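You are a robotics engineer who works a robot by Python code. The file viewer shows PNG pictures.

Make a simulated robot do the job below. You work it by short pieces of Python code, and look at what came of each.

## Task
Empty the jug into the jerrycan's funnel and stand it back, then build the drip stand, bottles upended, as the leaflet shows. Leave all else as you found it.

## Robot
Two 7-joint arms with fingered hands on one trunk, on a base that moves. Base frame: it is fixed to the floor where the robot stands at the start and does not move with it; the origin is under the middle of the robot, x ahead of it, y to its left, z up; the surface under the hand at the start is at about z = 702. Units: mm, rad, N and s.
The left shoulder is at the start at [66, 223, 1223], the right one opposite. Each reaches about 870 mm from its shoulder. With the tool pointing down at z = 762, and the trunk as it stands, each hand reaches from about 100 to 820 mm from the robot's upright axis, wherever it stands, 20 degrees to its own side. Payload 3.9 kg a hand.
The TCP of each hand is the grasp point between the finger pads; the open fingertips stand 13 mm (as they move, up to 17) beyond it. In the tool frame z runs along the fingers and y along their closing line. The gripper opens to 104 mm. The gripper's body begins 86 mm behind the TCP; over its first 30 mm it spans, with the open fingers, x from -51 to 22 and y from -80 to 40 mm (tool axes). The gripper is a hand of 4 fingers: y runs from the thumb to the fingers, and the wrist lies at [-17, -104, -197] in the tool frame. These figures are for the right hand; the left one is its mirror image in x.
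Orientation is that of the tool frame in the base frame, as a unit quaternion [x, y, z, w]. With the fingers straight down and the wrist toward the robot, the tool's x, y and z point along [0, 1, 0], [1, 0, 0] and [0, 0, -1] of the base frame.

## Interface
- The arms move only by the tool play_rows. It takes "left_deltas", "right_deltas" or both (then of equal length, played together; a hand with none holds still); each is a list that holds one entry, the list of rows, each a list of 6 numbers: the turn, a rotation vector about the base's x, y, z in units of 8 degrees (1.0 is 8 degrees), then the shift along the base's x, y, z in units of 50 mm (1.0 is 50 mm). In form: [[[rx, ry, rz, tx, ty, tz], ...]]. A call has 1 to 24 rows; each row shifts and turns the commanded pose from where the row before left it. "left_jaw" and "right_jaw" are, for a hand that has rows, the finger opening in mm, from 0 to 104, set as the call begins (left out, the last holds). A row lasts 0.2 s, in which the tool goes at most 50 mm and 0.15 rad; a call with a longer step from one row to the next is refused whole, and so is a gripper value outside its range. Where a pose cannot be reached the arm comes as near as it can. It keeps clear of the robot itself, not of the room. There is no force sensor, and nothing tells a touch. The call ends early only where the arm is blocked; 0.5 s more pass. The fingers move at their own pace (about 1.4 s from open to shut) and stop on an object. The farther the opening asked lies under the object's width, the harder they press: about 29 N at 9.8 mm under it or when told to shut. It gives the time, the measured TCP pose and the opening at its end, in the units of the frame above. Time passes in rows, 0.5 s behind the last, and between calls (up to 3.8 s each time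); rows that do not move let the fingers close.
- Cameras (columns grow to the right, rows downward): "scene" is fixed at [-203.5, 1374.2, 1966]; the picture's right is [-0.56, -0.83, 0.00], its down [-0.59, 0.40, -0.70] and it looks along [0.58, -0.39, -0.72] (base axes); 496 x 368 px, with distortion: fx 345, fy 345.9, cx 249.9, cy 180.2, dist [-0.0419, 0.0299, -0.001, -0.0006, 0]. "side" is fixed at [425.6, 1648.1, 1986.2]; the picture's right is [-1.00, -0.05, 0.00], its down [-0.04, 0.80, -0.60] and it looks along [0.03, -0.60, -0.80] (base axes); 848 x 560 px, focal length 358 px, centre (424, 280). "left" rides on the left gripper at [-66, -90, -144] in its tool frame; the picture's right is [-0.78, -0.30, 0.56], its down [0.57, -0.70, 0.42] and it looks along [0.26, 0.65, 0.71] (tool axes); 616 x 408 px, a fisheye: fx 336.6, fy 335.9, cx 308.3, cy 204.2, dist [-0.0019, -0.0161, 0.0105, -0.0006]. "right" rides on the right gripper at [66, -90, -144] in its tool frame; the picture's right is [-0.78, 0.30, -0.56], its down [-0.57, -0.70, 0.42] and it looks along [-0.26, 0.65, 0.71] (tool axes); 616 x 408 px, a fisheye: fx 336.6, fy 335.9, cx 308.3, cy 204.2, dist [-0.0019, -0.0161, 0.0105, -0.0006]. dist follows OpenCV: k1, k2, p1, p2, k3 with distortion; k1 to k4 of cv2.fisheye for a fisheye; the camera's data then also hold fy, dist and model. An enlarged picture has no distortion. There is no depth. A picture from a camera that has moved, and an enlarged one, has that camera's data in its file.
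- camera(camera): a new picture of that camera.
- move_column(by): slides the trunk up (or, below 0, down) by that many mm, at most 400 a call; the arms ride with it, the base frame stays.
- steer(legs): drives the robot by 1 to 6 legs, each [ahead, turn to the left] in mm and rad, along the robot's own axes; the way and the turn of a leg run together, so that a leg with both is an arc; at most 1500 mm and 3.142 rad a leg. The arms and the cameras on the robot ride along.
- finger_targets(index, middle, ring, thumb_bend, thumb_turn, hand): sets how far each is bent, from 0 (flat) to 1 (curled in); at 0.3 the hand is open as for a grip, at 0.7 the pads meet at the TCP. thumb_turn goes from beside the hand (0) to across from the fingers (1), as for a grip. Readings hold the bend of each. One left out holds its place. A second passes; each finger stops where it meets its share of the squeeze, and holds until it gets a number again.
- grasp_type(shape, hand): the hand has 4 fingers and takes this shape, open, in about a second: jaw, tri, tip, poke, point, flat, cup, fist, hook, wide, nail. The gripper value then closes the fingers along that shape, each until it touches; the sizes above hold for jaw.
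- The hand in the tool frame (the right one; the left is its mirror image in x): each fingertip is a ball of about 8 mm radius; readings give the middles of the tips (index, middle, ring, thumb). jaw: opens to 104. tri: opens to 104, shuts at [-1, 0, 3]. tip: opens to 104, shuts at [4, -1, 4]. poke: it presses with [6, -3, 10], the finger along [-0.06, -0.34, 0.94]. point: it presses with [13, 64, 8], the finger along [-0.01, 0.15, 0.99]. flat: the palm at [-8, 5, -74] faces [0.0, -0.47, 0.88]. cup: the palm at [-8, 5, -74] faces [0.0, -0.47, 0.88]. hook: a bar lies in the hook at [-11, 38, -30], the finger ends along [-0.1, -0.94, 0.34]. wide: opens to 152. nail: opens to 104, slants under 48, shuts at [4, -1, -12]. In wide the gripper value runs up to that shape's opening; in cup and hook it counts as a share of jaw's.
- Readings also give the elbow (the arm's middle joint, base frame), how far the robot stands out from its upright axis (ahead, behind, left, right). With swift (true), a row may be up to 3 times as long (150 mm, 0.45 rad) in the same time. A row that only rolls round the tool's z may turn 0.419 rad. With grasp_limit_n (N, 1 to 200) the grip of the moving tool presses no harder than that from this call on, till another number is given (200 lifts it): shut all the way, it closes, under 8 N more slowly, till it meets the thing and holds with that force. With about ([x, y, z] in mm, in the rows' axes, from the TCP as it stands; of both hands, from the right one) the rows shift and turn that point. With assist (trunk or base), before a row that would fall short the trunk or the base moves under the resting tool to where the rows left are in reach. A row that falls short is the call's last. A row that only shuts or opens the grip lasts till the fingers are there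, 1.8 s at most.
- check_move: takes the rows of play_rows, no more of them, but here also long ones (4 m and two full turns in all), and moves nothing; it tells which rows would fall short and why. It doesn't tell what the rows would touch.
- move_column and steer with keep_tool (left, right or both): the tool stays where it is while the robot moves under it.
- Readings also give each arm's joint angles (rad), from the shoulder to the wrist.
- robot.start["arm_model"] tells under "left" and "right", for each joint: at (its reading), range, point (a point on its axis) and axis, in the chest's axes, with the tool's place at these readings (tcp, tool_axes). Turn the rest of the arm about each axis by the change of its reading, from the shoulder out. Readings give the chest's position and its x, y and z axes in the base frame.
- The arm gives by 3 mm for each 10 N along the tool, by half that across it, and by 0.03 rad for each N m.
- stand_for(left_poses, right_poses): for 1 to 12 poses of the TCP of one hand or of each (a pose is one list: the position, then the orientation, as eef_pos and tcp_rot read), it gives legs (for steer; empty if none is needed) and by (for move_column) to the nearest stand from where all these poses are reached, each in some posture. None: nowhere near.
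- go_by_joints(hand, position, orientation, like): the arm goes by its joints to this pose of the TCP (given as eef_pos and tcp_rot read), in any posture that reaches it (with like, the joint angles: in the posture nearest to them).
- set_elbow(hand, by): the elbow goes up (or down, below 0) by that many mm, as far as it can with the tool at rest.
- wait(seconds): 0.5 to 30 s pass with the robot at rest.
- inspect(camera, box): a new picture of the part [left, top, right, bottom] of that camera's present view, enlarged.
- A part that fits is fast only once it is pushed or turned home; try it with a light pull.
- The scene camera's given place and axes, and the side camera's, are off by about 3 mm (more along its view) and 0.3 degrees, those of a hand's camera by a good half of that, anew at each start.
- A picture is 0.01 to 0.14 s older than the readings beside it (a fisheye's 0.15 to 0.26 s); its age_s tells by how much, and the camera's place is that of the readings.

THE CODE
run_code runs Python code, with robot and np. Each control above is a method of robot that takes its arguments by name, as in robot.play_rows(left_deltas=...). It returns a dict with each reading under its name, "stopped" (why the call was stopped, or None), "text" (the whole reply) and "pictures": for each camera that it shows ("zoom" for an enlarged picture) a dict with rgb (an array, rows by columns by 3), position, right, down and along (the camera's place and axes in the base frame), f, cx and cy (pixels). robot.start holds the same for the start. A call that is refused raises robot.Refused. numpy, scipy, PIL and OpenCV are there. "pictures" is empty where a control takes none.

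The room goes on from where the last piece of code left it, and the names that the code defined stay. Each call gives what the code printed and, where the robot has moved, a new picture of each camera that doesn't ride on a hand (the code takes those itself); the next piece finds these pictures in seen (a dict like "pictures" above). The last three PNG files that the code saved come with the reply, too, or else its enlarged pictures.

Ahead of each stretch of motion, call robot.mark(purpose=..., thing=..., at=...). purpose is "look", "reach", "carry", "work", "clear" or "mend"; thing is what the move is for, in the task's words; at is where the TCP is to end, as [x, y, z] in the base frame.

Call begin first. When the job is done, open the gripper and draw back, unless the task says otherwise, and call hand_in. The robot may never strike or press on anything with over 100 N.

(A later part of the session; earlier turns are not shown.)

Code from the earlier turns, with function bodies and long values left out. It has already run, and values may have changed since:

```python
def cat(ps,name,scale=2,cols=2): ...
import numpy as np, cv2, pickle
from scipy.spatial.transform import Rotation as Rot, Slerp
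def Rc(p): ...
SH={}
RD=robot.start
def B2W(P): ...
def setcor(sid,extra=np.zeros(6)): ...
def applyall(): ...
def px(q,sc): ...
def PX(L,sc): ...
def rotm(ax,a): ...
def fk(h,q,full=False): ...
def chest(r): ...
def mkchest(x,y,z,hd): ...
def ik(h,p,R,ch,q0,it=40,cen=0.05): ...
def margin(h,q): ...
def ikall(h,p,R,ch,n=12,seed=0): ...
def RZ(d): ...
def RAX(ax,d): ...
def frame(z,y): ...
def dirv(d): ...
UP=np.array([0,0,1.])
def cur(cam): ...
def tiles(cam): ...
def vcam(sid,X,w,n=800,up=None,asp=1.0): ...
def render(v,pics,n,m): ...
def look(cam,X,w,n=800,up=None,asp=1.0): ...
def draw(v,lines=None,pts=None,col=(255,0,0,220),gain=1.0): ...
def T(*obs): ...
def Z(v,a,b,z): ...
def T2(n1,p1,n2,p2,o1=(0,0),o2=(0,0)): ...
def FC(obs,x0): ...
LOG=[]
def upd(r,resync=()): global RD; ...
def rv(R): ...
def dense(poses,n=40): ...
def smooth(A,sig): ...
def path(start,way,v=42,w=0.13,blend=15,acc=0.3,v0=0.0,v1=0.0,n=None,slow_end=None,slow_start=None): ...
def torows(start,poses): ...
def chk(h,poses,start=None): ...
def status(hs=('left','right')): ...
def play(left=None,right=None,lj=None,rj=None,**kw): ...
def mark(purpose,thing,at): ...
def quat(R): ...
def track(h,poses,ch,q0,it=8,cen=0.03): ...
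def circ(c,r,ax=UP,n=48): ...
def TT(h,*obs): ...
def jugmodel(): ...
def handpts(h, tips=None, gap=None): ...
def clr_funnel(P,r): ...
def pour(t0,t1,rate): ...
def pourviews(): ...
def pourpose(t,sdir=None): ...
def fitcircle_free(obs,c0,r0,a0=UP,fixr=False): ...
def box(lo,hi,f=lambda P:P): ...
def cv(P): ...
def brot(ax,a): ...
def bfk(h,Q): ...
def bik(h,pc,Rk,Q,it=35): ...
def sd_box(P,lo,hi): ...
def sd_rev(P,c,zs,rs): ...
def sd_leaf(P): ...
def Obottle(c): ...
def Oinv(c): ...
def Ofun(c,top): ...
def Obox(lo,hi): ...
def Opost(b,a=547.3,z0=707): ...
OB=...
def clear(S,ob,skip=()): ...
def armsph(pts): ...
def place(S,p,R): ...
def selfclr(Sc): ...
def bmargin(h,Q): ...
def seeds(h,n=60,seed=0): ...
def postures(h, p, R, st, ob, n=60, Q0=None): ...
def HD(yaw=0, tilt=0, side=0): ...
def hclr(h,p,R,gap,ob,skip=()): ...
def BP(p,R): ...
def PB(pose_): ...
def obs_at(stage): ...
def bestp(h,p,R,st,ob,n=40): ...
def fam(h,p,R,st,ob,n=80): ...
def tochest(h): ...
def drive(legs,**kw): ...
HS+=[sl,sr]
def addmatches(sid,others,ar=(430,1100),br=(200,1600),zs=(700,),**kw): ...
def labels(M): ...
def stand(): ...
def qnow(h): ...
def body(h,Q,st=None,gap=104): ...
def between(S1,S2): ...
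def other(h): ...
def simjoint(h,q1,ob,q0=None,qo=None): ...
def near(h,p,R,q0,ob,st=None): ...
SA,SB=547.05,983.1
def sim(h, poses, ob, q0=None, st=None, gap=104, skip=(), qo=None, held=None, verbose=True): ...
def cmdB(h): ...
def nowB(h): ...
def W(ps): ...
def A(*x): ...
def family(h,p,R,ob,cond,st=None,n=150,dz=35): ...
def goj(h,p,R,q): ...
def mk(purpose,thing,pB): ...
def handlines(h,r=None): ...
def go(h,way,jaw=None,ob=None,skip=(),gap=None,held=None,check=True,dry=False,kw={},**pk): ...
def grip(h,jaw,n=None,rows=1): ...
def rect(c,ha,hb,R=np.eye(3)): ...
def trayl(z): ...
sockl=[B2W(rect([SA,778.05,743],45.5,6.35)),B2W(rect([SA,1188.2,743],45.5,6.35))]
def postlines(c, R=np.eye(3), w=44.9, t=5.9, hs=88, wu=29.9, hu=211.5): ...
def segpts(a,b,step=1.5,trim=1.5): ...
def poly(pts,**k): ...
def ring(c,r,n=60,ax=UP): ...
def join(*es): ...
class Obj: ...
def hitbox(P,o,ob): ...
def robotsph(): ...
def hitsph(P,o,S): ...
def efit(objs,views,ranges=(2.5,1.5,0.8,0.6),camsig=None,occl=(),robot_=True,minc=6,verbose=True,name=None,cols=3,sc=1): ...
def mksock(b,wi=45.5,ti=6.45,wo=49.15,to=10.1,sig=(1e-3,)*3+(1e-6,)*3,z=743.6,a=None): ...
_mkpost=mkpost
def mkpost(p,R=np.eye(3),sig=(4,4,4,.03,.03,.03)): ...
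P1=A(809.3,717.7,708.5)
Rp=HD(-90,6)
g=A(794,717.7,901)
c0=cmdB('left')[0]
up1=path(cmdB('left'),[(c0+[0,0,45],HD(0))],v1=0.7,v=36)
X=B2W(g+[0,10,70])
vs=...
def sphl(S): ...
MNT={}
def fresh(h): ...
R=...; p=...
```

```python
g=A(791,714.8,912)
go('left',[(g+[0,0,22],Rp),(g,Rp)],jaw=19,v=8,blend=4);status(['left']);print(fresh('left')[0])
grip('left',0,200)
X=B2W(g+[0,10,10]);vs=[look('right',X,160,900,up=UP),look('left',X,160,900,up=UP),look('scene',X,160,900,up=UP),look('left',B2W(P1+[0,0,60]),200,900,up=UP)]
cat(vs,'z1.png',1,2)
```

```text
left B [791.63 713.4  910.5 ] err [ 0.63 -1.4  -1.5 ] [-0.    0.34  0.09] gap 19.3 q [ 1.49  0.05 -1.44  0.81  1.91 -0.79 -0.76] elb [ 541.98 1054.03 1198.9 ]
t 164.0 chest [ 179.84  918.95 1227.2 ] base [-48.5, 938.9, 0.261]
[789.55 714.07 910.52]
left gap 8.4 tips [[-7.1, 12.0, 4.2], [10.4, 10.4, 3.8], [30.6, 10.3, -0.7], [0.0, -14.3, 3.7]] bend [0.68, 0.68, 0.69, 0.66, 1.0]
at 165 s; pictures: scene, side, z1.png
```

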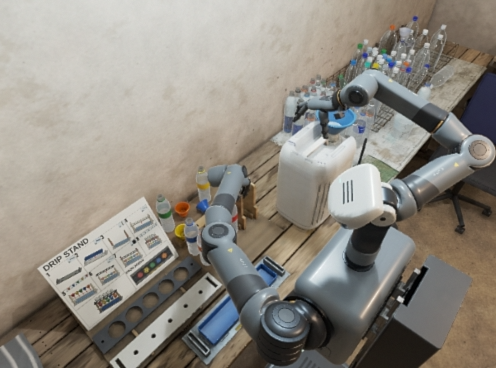

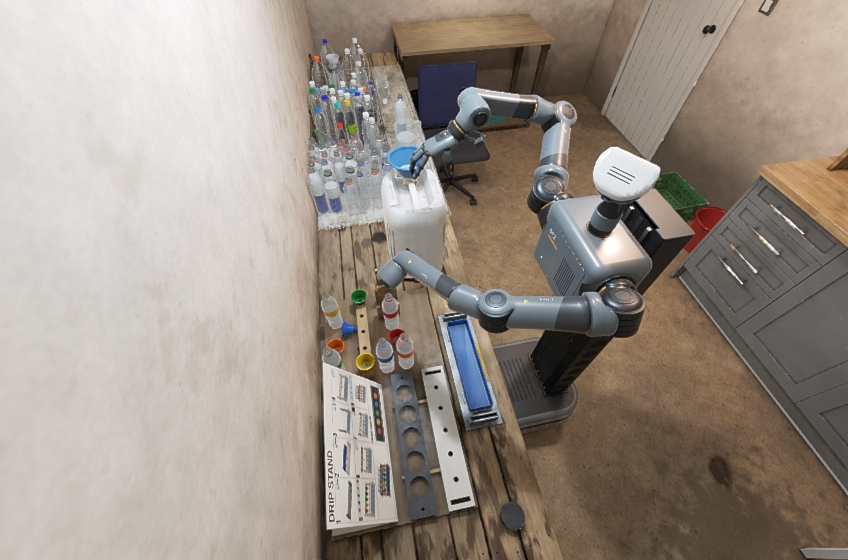

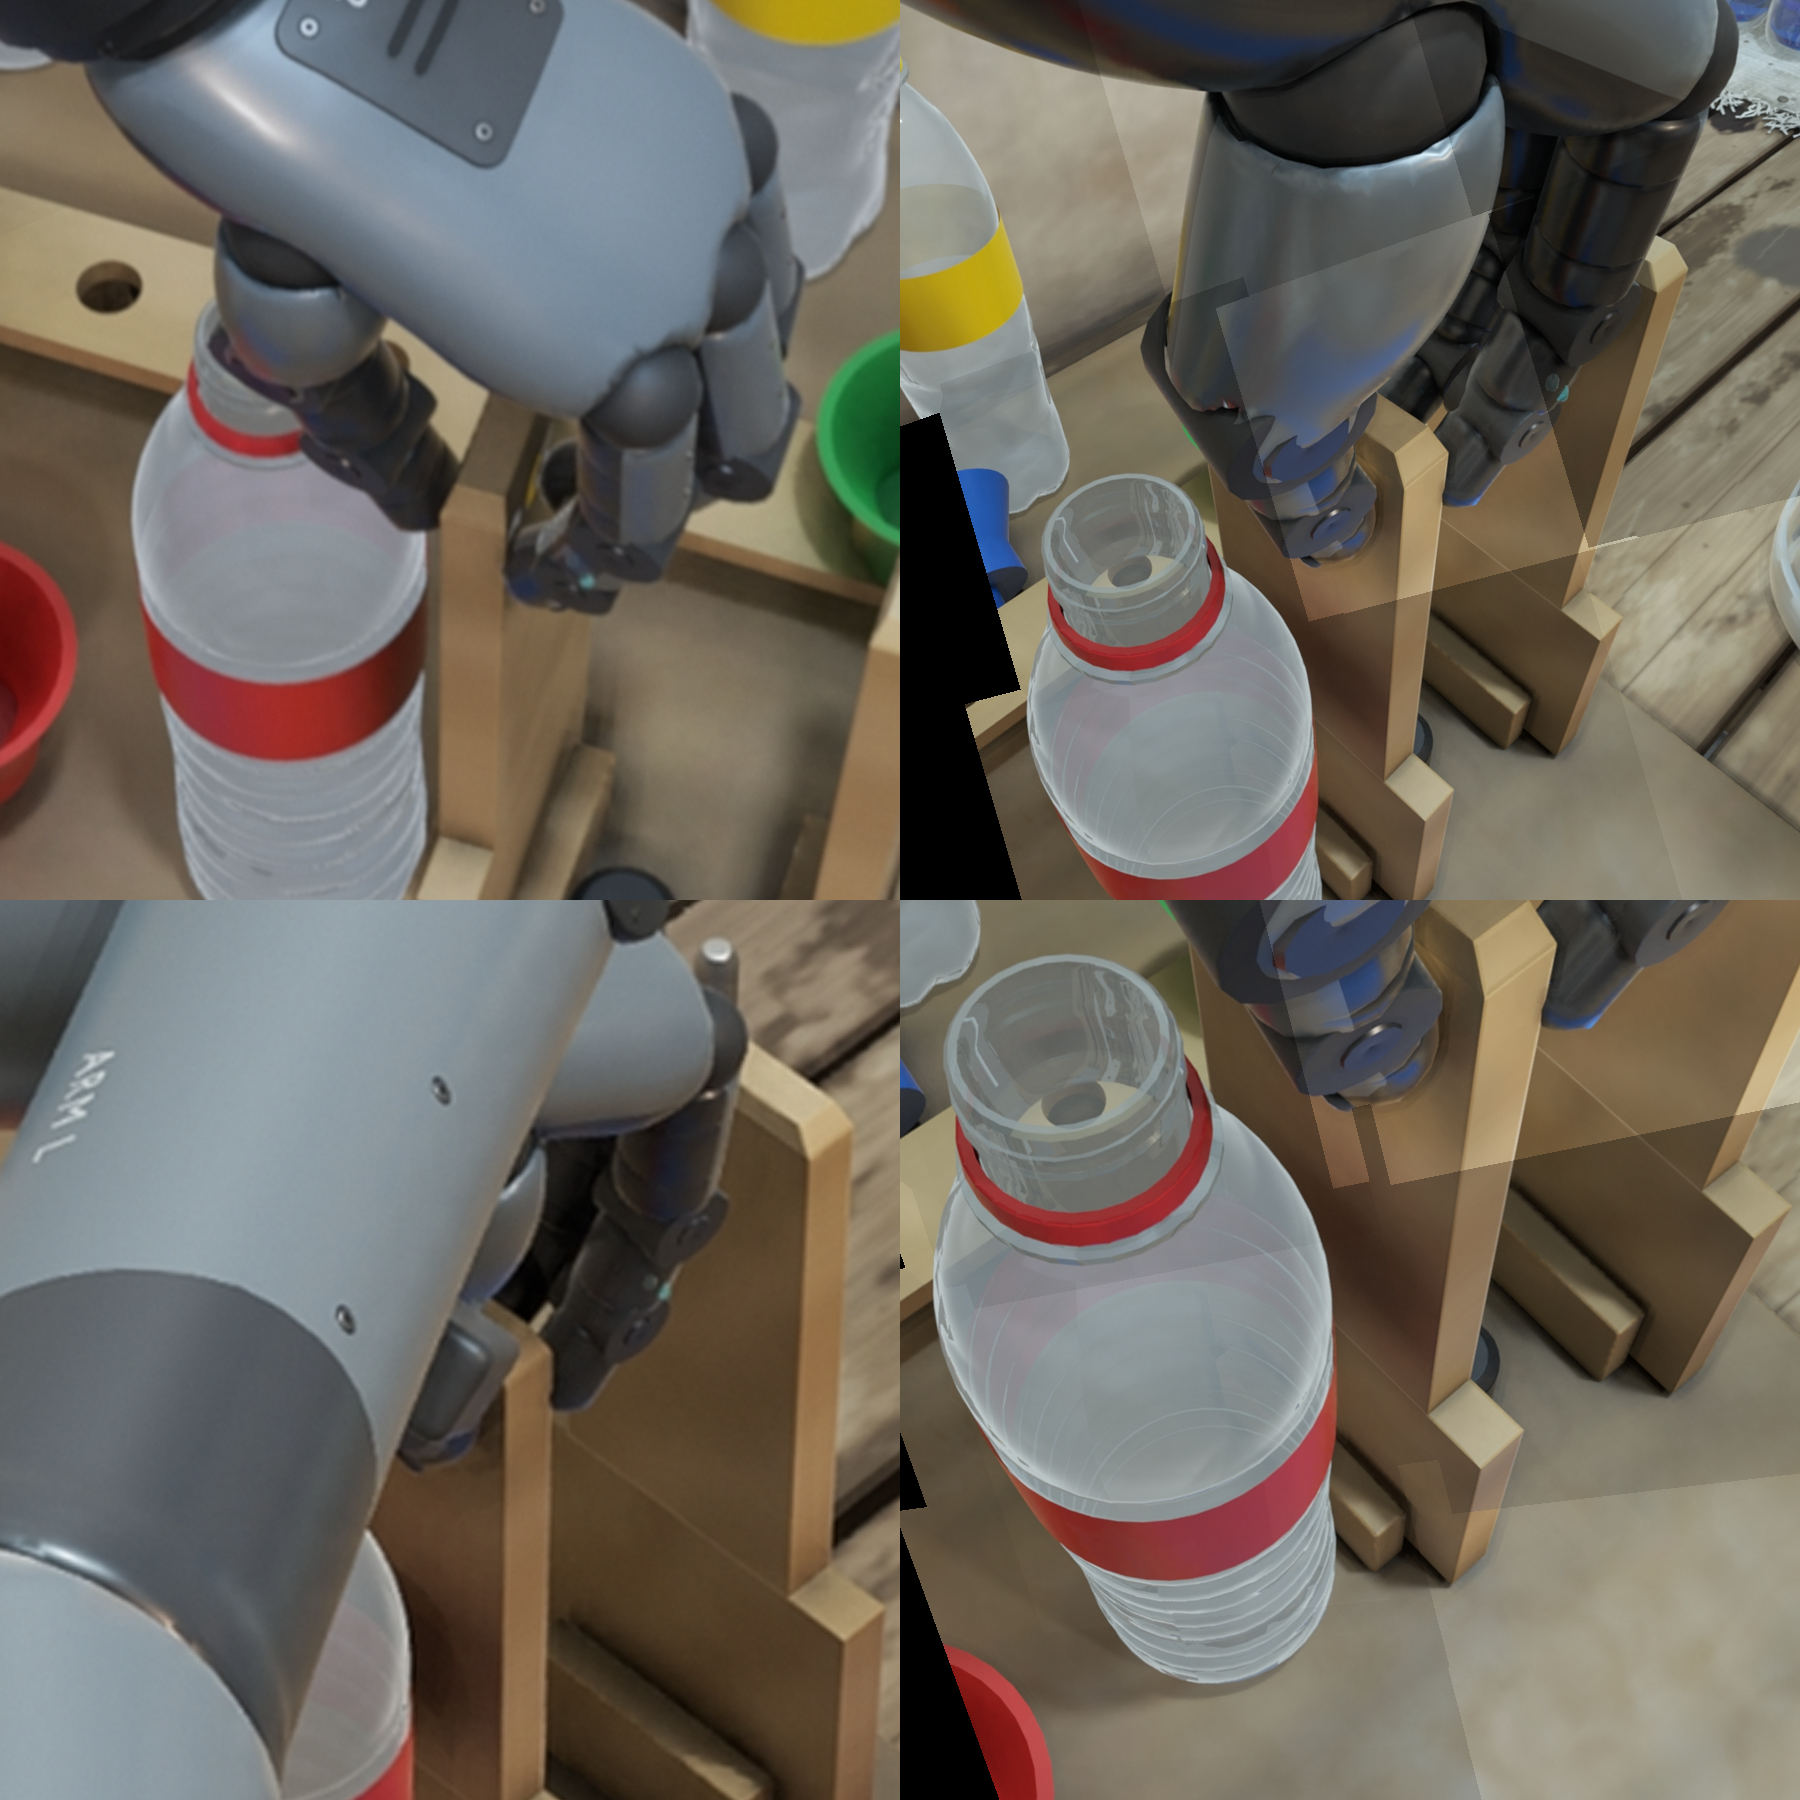

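```python
def boxsph(lo,hi,n=(5,2,8)):
    g_=np.stack(np.meshgrid(*[np.linspace(l,h,k) for l,h,k in zip(lo,hi,n)],indexing='ij'),-1).reshape(-1,3);return np.c_[g_,np.zeros(len(g_))]
def intool(S,h): p,R=cmdB(h);return np.c_[(S[:,:3]-p)@R,S[:,3]]
heldp=intool(boxsph(P1+[-45,-6,0],P1+[45,6,86],(5,2,3)),'left')
off=g-P1+[0,1.5,0]
tg=A(547.1,1188.2,743.6)+off
OB.pop('post1');mk('carry','first post',tg-[0,0,36])
way=[(g+[0,0,42],Rp),(g+[-130,5,62],Rp),(A(655,1120,975),Rp),(tg+[45,0,30],Rp),(tg+[0,0,26],Rp),(tg+[0,0,12],Rp)]
r=go('left',way,ob=OB,held=heldp,slow_start=(30,14),slow_end=(15,10),blend=14,v=44)
status(['left']);print(RD['left_fingertips'])
def postviews(b,z=760,cams=('left','side','scene','right'),w=170): return [look(c,B2W([SA,b,z+15]),w,800,up=UP) for c in cams]
vs=postviews(1188.2);po_=mkpost(A(547.1,1188.2,755.6));so=mksock(1188.2)
cat([draw(v,postlines(po_.p,hs=86,hu=209.3)+sockl) for v in vs],'z1.png',1,2)
```

```text
left n=22 err 0.0 margin 0.04(q4@21) arm 153 b_red@0 hand 17 b_red@0 other 215 self 215 held 10 table@0 qend [ 1.41  2.03 -1.73  2.47  2.22 -0.76 -1.32]
left B [ 529.68 1186.6   961.4 ] err [ 0.88 -0.2   2.3 ] [-0.12  0.35  0.08] gap 6.4 q [ 1.41  2.02 -1.72  2.47  2.22 -0.76 -1.31] elb [ 248.53 1414.5  1330.  ]
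t 170.0 chest [ 179.16  921.18 1228.9 ] base [-48.5, 938.9, 0.261]
[[-8.3, 9.9, 3.2], [10.4, 10.2, 4.1], [28.7, 9.7, -0.2], [0.1, -12.3, 2.4]]
at 170 s; pictures: scene, side, z1.png
```

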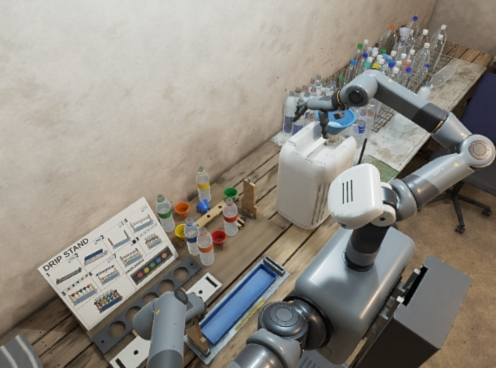

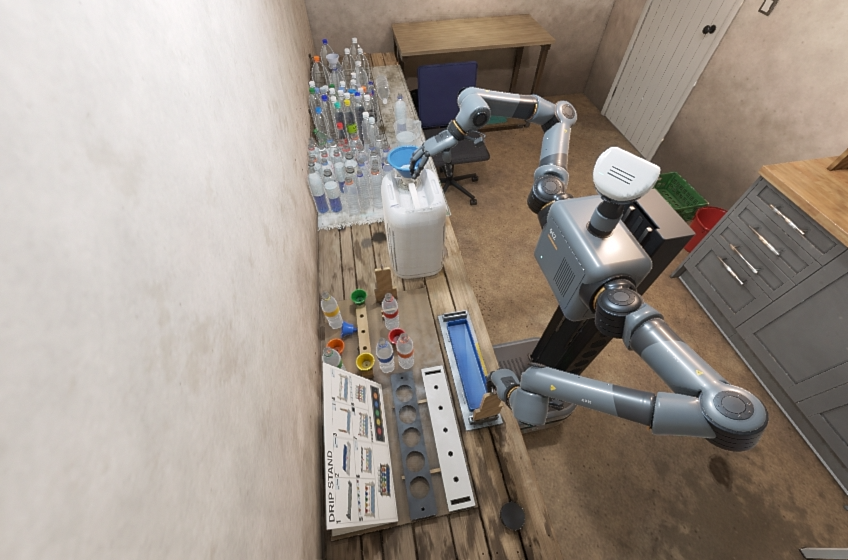

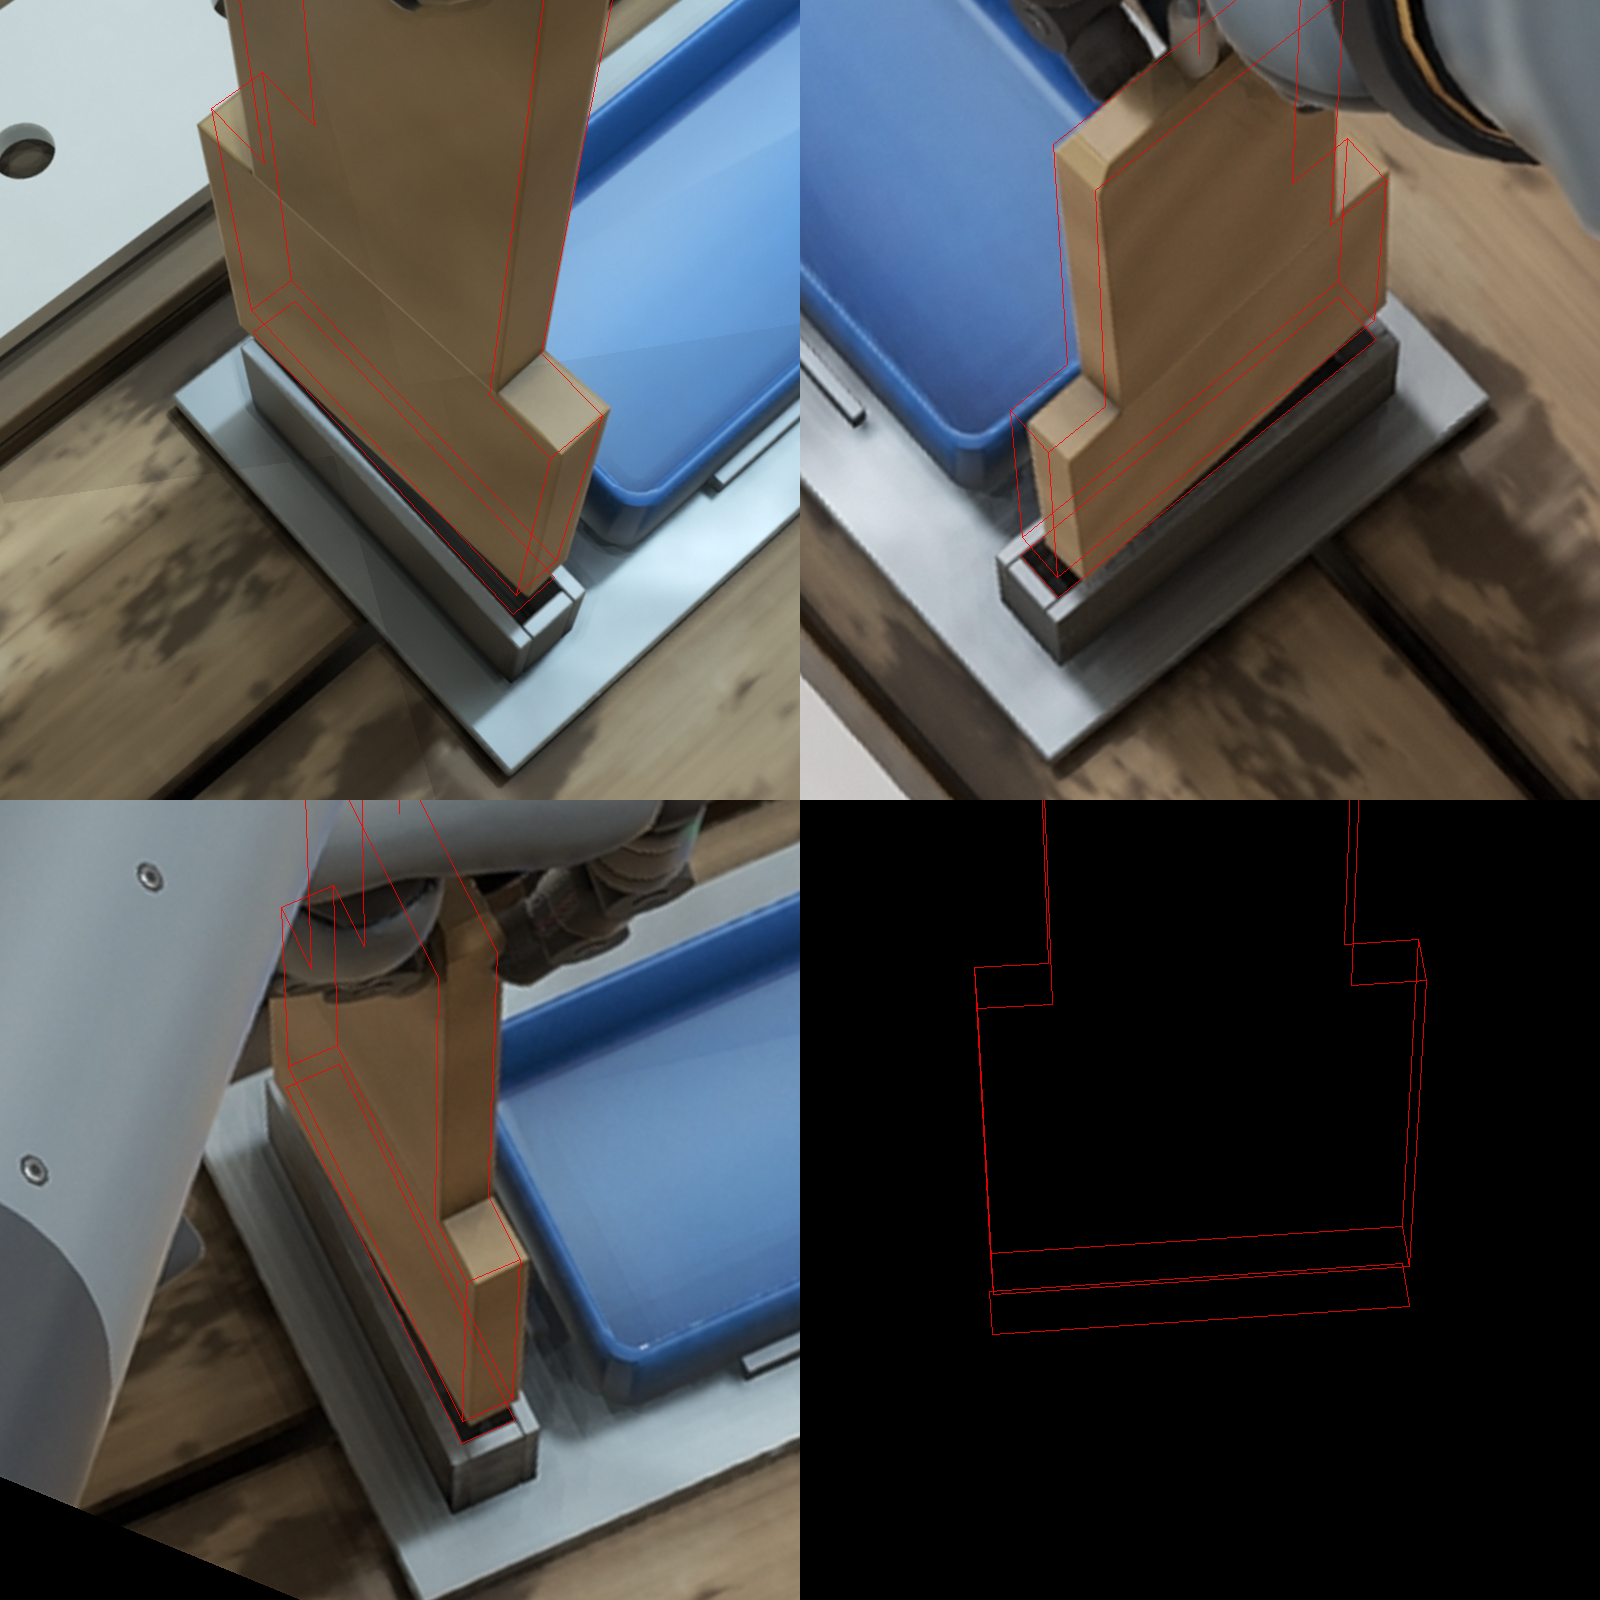

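```python
po_=mkpost(A(545.3,1190.2,757),RZ(3.5));so=mksock(1188.2)
efit([po_,so],vs[:3],ranges=(3,2,1.2,0.8,0.6),name='z1.png',cols=2)
```

```text
[v0 o0 n303 0.15] [v0 o1 n129 0.09] [v1 o0 n332 0.06] [v1 o1 n156 0.12] [v2 o0 n307 0.16] [v2 o1 n123 0.18]
 obj 0 p [ 544.31 1190.58  760.3 ] rot [0.68 1.02 3.27] +- [0.07 0.06 0.25] [0.02 0.02 0.04]
at 170 s; pictures: z1.png
```

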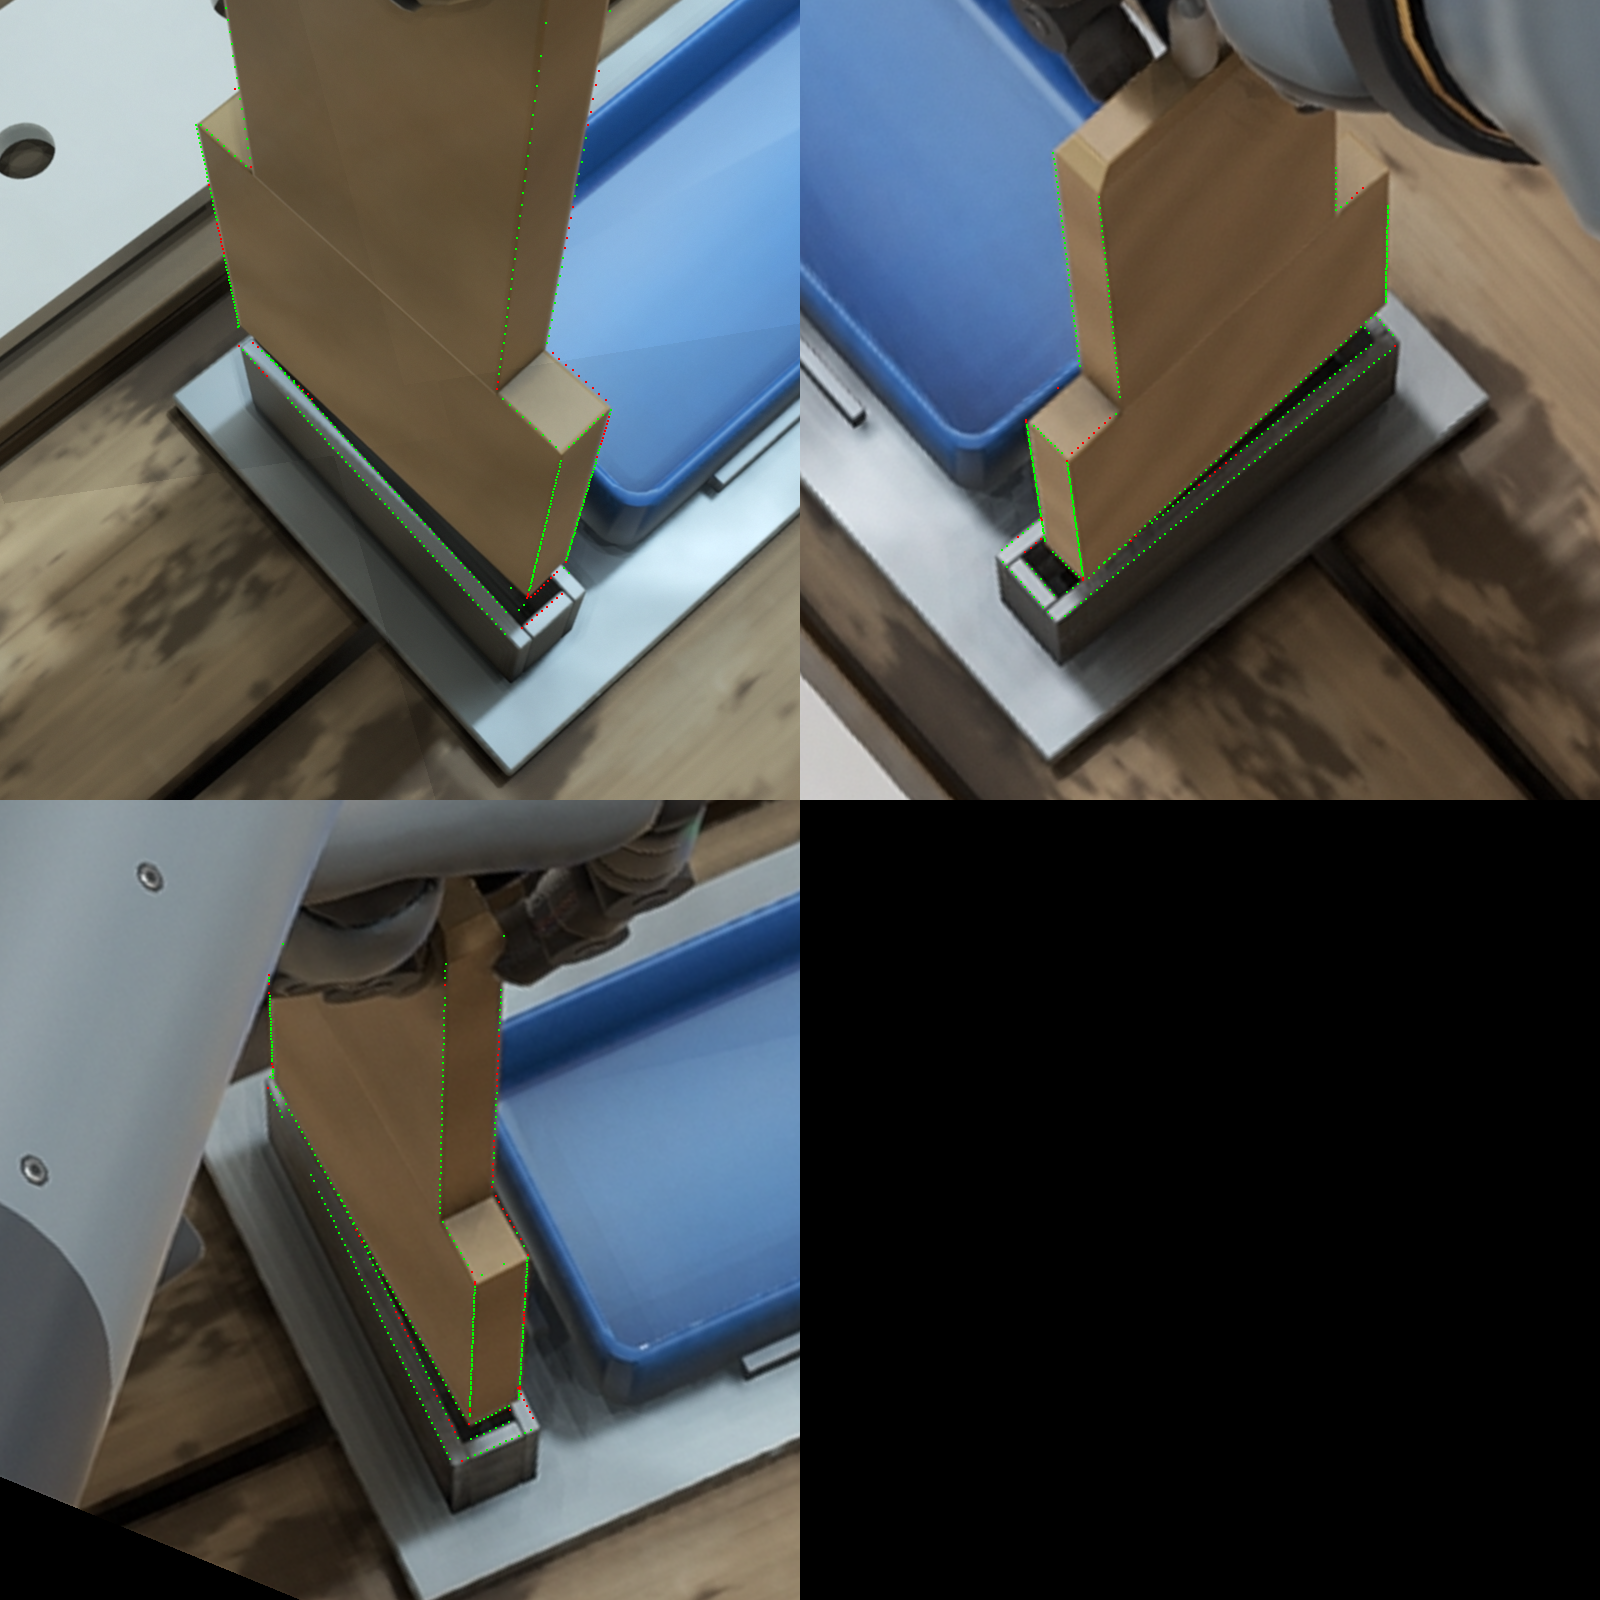

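```python
def retarget(h,ob,p,R=np.eye(3)):
    pc,Rc_=cmdB(h);dR=R@ob.R.T;return np.array(p,float)+dR@(pc-ob.p),dR@Rc_
tp=retarget('left',po_,[547.1,1188.2,747],RZ(0.05));print(tp[0]-cmdB('left')[0])
go('left',[tp],v=5,w=0.015,blend=0);status(['left'])
vs=postviews(1188.2,cams=('left','side','scene'));po_=mkpost(A(547.1,1188.2,747));efit([po_,mksock(1188.2)],vs,ranges=(2,1.2,0.8,0.6),name='z1.png',cols=2)
```

```text
[ -0.88   0.96 -13.59]
left B [ 528.32 1187.35  945.3 ] err [ 0.4  -0.4  -0.21] [-0.11  0.21  0.26] gap 6.4 q [ 1.38  1.99 -1.74  2.44  2.25 -0.74 -1.42] elb [ 254.25 1418.03 1327.  ]
t 171.9 chest [ 178.91  921.03 1228.9 ] base [-48.5, 938.9, 0.261]
[v0 o0 n301 0.10] [v0 o1 n92 0.08] [v1 o0 n334 0.05] [v1 o1 n142 0.13] [v2 o0 n289 0.14] [v2 o1 n146 0.12]
 obj 0 p [ 547.98 1189.51  747.18] rot [ 0.1  -0.22  0.19] +- [0.06 0.06 0.24] [0.02 0.02 0.04]
at 172 s; pictures: scene, side, z1.png
```

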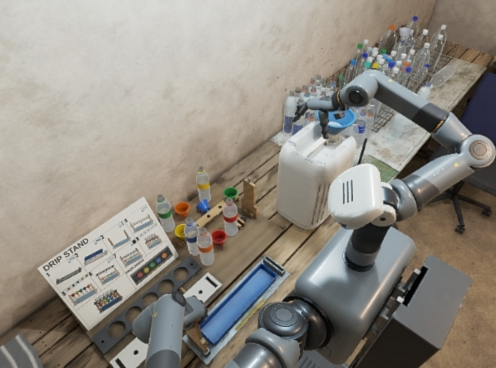

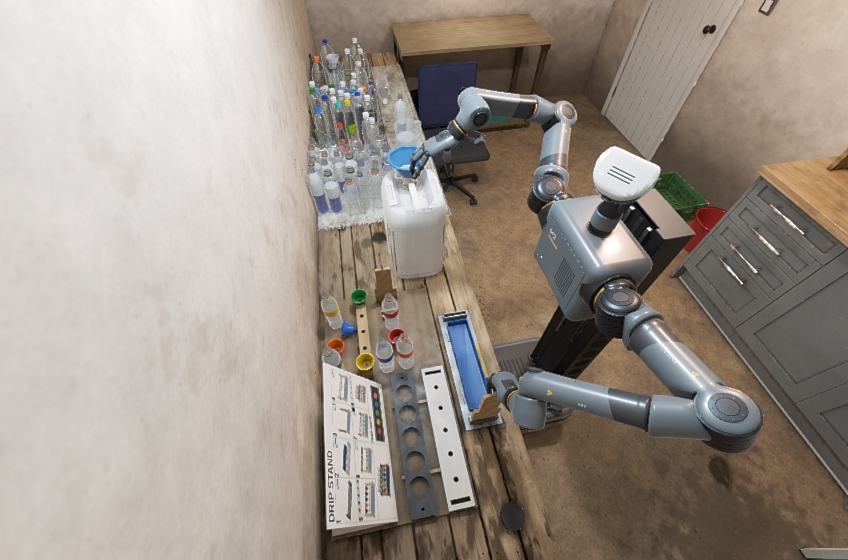

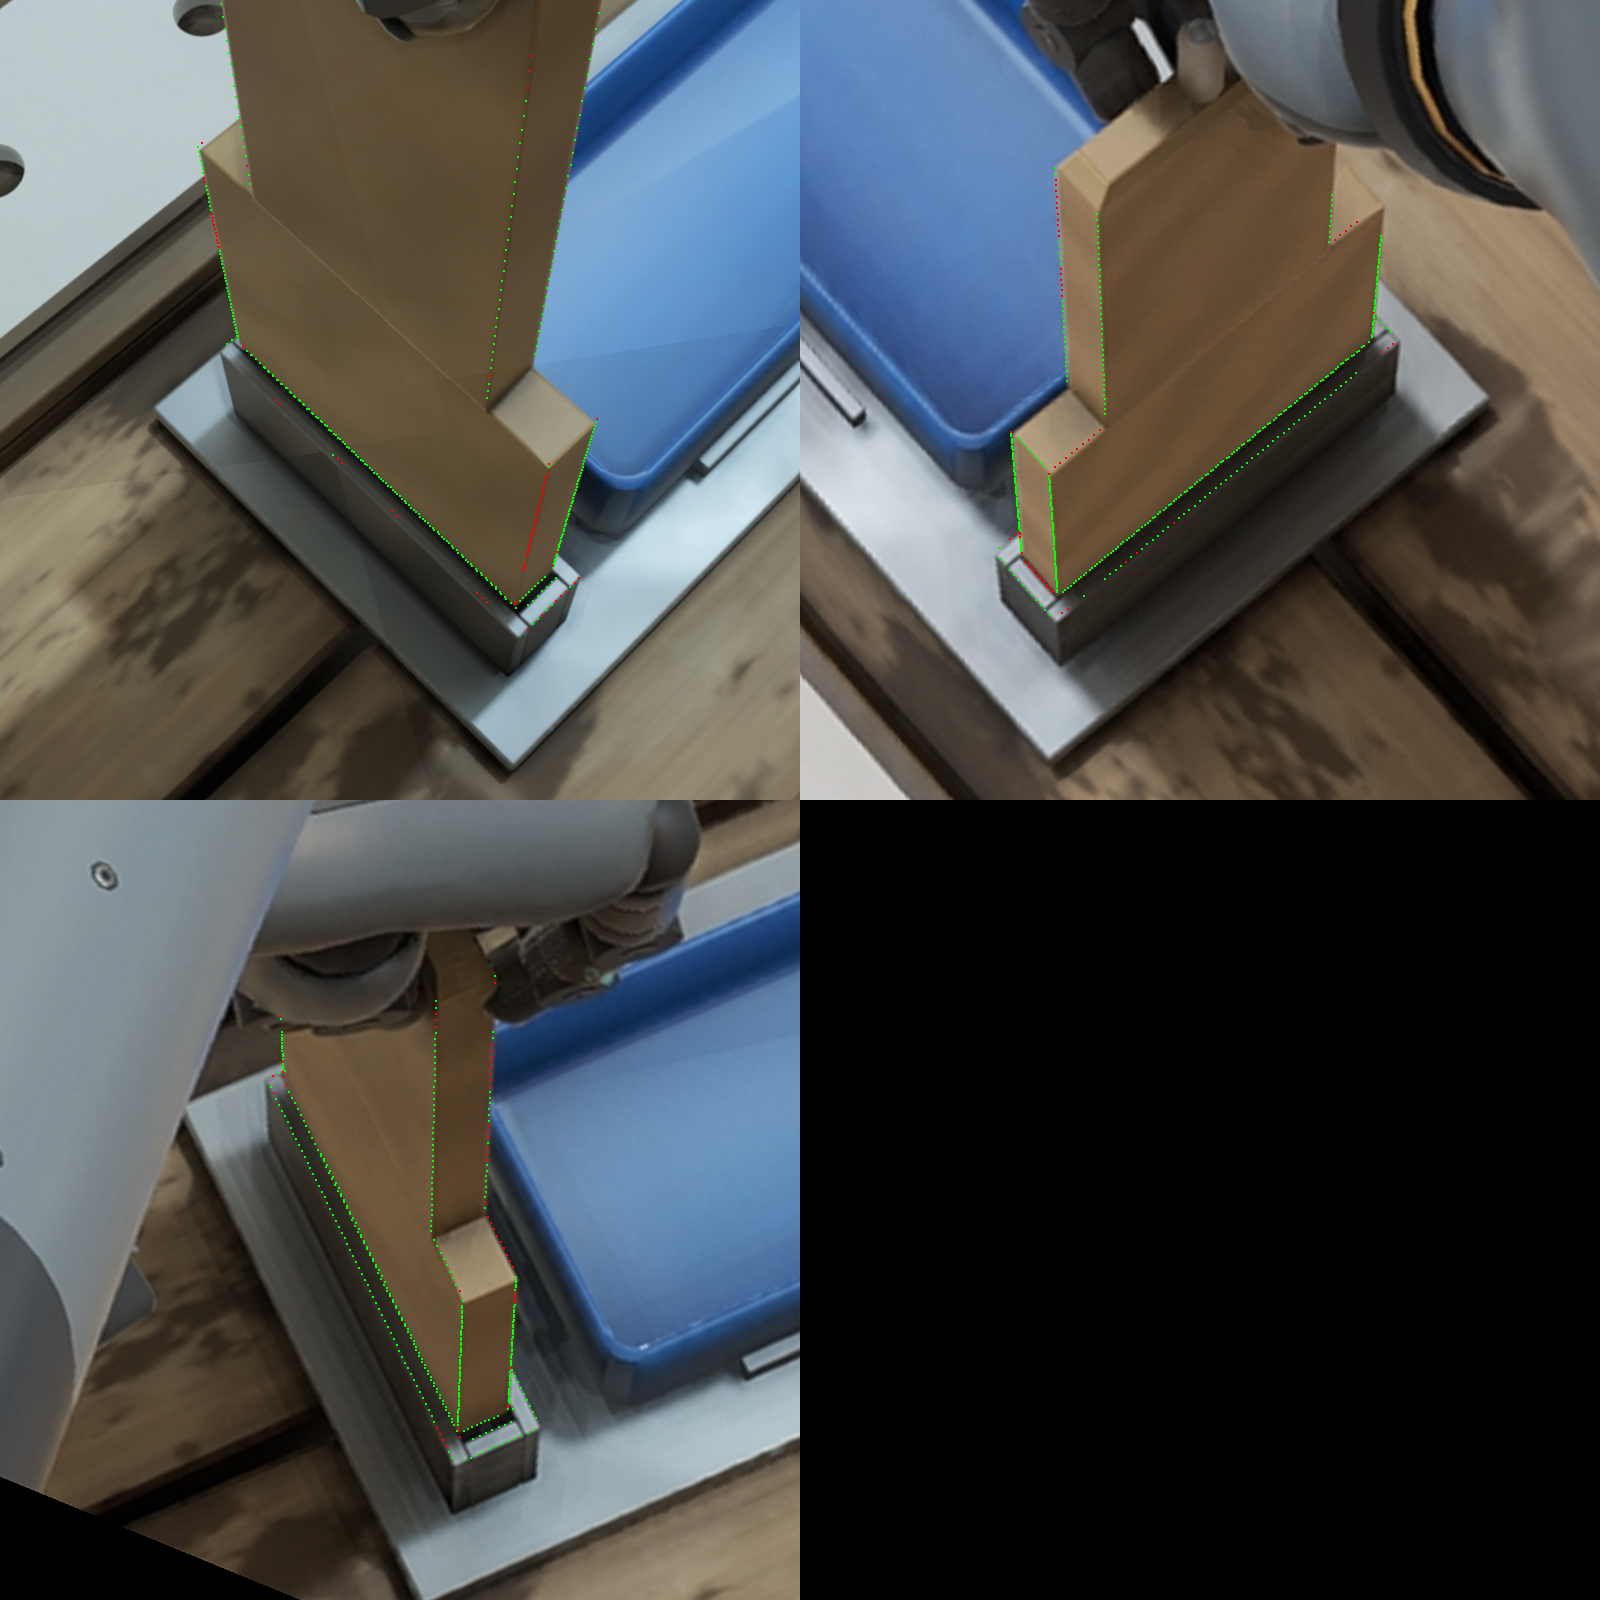

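```python
import inspect as _i
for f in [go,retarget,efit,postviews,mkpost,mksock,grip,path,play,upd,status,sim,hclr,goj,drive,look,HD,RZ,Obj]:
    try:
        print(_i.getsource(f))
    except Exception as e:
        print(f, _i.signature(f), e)
status(('left','right'))
```

```text
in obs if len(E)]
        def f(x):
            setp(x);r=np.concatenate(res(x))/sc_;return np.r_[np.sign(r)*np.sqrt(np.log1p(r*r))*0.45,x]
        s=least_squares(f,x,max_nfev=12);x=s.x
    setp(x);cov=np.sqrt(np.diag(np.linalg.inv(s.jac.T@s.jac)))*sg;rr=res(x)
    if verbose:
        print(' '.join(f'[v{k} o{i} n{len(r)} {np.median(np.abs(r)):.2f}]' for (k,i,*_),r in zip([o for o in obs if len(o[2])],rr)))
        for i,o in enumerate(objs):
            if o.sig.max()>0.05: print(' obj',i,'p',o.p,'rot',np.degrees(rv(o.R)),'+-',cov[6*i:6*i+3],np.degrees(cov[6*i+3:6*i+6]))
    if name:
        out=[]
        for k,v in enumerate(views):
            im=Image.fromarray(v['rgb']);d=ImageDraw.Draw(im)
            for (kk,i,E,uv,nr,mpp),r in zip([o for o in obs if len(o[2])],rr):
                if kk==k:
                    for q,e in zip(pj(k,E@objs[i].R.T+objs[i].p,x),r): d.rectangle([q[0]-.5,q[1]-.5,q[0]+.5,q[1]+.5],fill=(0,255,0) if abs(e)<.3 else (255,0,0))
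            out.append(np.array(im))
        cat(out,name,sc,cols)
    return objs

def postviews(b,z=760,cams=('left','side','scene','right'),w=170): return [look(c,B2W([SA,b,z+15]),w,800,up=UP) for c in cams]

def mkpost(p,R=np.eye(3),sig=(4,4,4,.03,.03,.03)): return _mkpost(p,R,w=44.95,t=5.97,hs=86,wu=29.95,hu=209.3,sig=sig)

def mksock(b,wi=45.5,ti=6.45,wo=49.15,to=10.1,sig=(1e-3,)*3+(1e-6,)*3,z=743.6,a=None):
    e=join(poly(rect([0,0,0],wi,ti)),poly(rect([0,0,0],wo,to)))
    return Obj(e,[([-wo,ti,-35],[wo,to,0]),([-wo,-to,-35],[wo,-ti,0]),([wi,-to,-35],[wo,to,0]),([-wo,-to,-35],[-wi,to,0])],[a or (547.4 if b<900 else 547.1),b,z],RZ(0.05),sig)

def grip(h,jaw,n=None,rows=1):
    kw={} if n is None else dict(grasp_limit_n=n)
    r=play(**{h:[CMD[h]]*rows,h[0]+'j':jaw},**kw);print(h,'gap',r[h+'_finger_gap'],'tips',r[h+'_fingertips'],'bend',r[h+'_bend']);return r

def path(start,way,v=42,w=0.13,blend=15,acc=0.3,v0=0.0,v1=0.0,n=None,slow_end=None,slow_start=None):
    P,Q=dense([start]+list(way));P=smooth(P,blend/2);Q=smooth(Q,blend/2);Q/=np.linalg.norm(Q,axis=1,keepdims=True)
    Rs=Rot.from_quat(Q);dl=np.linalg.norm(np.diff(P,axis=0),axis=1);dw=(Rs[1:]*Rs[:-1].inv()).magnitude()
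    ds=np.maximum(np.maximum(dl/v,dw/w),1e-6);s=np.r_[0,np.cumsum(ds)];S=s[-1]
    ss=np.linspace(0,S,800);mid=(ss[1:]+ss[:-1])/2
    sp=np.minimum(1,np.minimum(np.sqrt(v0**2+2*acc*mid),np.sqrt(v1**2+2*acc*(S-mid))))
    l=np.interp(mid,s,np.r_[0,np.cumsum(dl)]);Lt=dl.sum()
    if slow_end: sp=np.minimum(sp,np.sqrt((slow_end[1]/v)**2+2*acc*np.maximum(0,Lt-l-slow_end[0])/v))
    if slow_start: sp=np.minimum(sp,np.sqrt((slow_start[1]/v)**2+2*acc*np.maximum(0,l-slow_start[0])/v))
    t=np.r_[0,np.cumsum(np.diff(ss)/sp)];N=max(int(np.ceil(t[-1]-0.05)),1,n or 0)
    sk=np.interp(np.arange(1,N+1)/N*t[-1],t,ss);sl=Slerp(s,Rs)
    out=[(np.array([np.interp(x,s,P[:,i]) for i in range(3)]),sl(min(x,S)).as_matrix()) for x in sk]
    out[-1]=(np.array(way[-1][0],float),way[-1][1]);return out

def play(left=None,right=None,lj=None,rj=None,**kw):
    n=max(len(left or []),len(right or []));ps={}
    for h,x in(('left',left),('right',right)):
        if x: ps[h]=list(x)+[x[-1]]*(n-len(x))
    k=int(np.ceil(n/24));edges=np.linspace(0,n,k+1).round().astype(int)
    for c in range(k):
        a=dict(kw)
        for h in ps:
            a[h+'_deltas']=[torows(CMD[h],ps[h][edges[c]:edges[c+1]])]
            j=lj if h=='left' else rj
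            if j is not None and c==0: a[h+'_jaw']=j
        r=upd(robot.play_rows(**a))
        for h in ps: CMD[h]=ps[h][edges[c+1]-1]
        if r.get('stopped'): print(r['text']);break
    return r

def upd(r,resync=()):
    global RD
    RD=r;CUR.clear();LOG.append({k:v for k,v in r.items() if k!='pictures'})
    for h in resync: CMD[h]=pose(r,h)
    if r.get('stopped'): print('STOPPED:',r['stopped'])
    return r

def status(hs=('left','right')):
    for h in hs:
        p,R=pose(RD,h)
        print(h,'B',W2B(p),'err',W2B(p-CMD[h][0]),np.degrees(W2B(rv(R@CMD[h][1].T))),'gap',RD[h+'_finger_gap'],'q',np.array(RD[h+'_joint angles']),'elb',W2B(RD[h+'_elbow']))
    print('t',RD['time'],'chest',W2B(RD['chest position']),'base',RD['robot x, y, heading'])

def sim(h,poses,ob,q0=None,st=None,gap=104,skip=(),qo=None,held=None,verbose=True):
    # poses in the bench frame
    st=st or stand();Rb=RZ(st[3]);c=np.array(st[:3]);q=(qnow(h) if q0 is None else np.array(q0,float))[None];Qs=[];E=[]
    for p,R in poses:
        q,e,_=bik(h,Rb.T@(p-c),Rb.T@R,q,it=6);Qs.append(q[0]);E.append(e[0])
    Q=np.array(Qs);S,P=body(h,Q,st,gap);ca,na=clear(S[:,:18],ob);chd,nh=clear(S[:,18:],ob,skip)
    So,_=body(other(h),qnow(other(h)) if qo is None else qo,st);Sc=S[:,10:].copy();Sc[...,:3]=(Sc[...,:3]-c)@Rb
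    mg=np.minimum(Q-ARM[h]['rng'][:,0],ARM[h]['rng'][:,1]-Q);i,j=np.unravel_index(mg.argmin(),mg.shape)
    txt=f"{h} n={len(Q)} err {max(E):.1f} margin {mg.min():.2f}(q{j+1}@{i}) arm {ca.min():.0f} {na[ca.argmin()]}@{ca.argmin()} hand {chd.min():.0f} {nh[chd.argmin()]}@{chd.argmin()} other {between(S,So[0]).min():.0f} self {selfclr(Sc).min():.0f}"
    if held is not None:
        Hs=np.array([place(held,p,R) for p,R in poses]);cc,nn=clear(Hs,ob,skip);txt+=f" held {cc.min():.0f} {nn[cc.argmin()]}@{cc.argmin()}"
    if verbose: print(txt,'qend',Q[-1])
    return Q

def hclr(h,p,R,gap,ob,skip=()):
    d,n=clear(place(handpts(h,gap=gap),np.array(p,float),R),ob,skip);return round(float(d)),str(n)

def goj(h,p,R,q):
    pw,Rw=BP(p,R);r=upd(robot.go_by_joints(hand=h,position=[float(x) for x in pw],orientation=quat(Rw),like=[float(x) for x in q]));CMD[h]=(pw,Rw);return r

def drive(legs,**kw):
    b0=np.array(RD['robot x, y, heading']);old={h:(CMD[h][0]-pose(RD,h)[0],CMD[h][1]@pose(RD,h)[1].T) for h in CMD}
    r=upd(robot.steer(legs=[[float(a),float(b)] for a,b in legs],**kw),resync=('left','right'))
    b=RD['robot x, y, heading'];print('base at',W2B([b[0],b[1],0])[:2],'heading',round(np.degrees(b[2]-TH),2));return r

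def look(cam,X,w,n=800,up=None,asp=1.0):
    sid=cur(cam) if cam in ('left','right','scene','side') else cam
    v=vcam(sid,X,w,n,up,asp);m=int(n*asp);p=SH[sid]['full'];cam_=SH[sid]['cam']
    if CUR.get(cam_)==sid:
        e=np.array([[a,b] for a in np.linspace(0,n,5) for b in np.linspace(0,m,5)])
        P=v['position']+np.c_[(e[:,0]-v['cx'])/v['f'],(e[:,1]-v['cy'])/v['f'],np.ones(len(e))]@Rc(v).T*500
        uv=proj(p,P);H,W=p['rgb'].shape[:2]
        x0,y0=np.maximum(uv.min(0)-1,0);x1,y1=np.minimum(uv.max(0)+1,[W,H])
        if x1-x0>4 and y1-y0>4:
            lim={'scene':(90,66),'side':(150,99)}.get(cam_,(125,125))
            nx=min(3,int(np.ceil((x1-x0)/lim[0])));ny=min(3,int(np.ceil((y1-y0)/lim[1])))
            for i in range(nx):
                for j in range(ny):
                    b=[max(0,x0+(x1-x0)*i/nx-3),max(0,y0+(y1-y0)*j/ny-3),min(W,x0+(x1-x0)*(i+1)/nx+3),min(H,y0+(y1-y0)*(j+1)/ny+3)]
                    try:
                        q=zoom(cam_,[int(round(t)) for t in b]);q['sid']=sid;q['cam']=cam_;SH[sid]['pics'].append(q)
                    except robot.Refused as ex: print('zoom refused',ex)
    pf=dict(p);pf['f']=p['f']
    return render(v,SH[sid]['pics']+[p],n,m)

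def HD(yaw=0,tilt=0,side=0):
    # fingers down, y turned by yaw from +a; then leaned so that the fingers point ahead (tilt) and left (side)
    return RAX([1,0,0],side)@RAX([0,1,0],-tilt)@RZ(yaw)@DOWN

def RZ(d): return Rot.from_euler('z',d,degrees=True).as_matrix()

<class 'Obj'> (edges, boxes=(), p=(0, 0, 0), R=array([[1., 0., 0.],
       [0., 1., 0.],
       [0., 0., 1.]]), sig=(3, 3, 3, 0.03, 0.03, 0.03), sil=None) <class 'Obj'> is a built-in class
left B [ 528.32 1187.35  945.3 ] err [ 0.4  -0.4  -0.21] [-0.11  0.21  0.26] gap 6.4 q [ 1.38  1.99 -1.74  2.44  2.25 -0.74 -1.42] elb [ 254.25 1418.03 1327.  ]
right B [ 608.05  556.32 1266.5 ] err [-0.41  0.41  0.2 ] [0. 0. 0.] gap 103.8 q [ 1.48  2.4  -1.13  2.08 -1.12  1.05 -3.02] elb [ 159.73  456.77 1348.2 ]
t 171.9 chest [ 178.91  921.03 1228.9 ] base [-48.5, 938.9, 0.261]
at 172 s; pictures: none, as the robot has not moved
```

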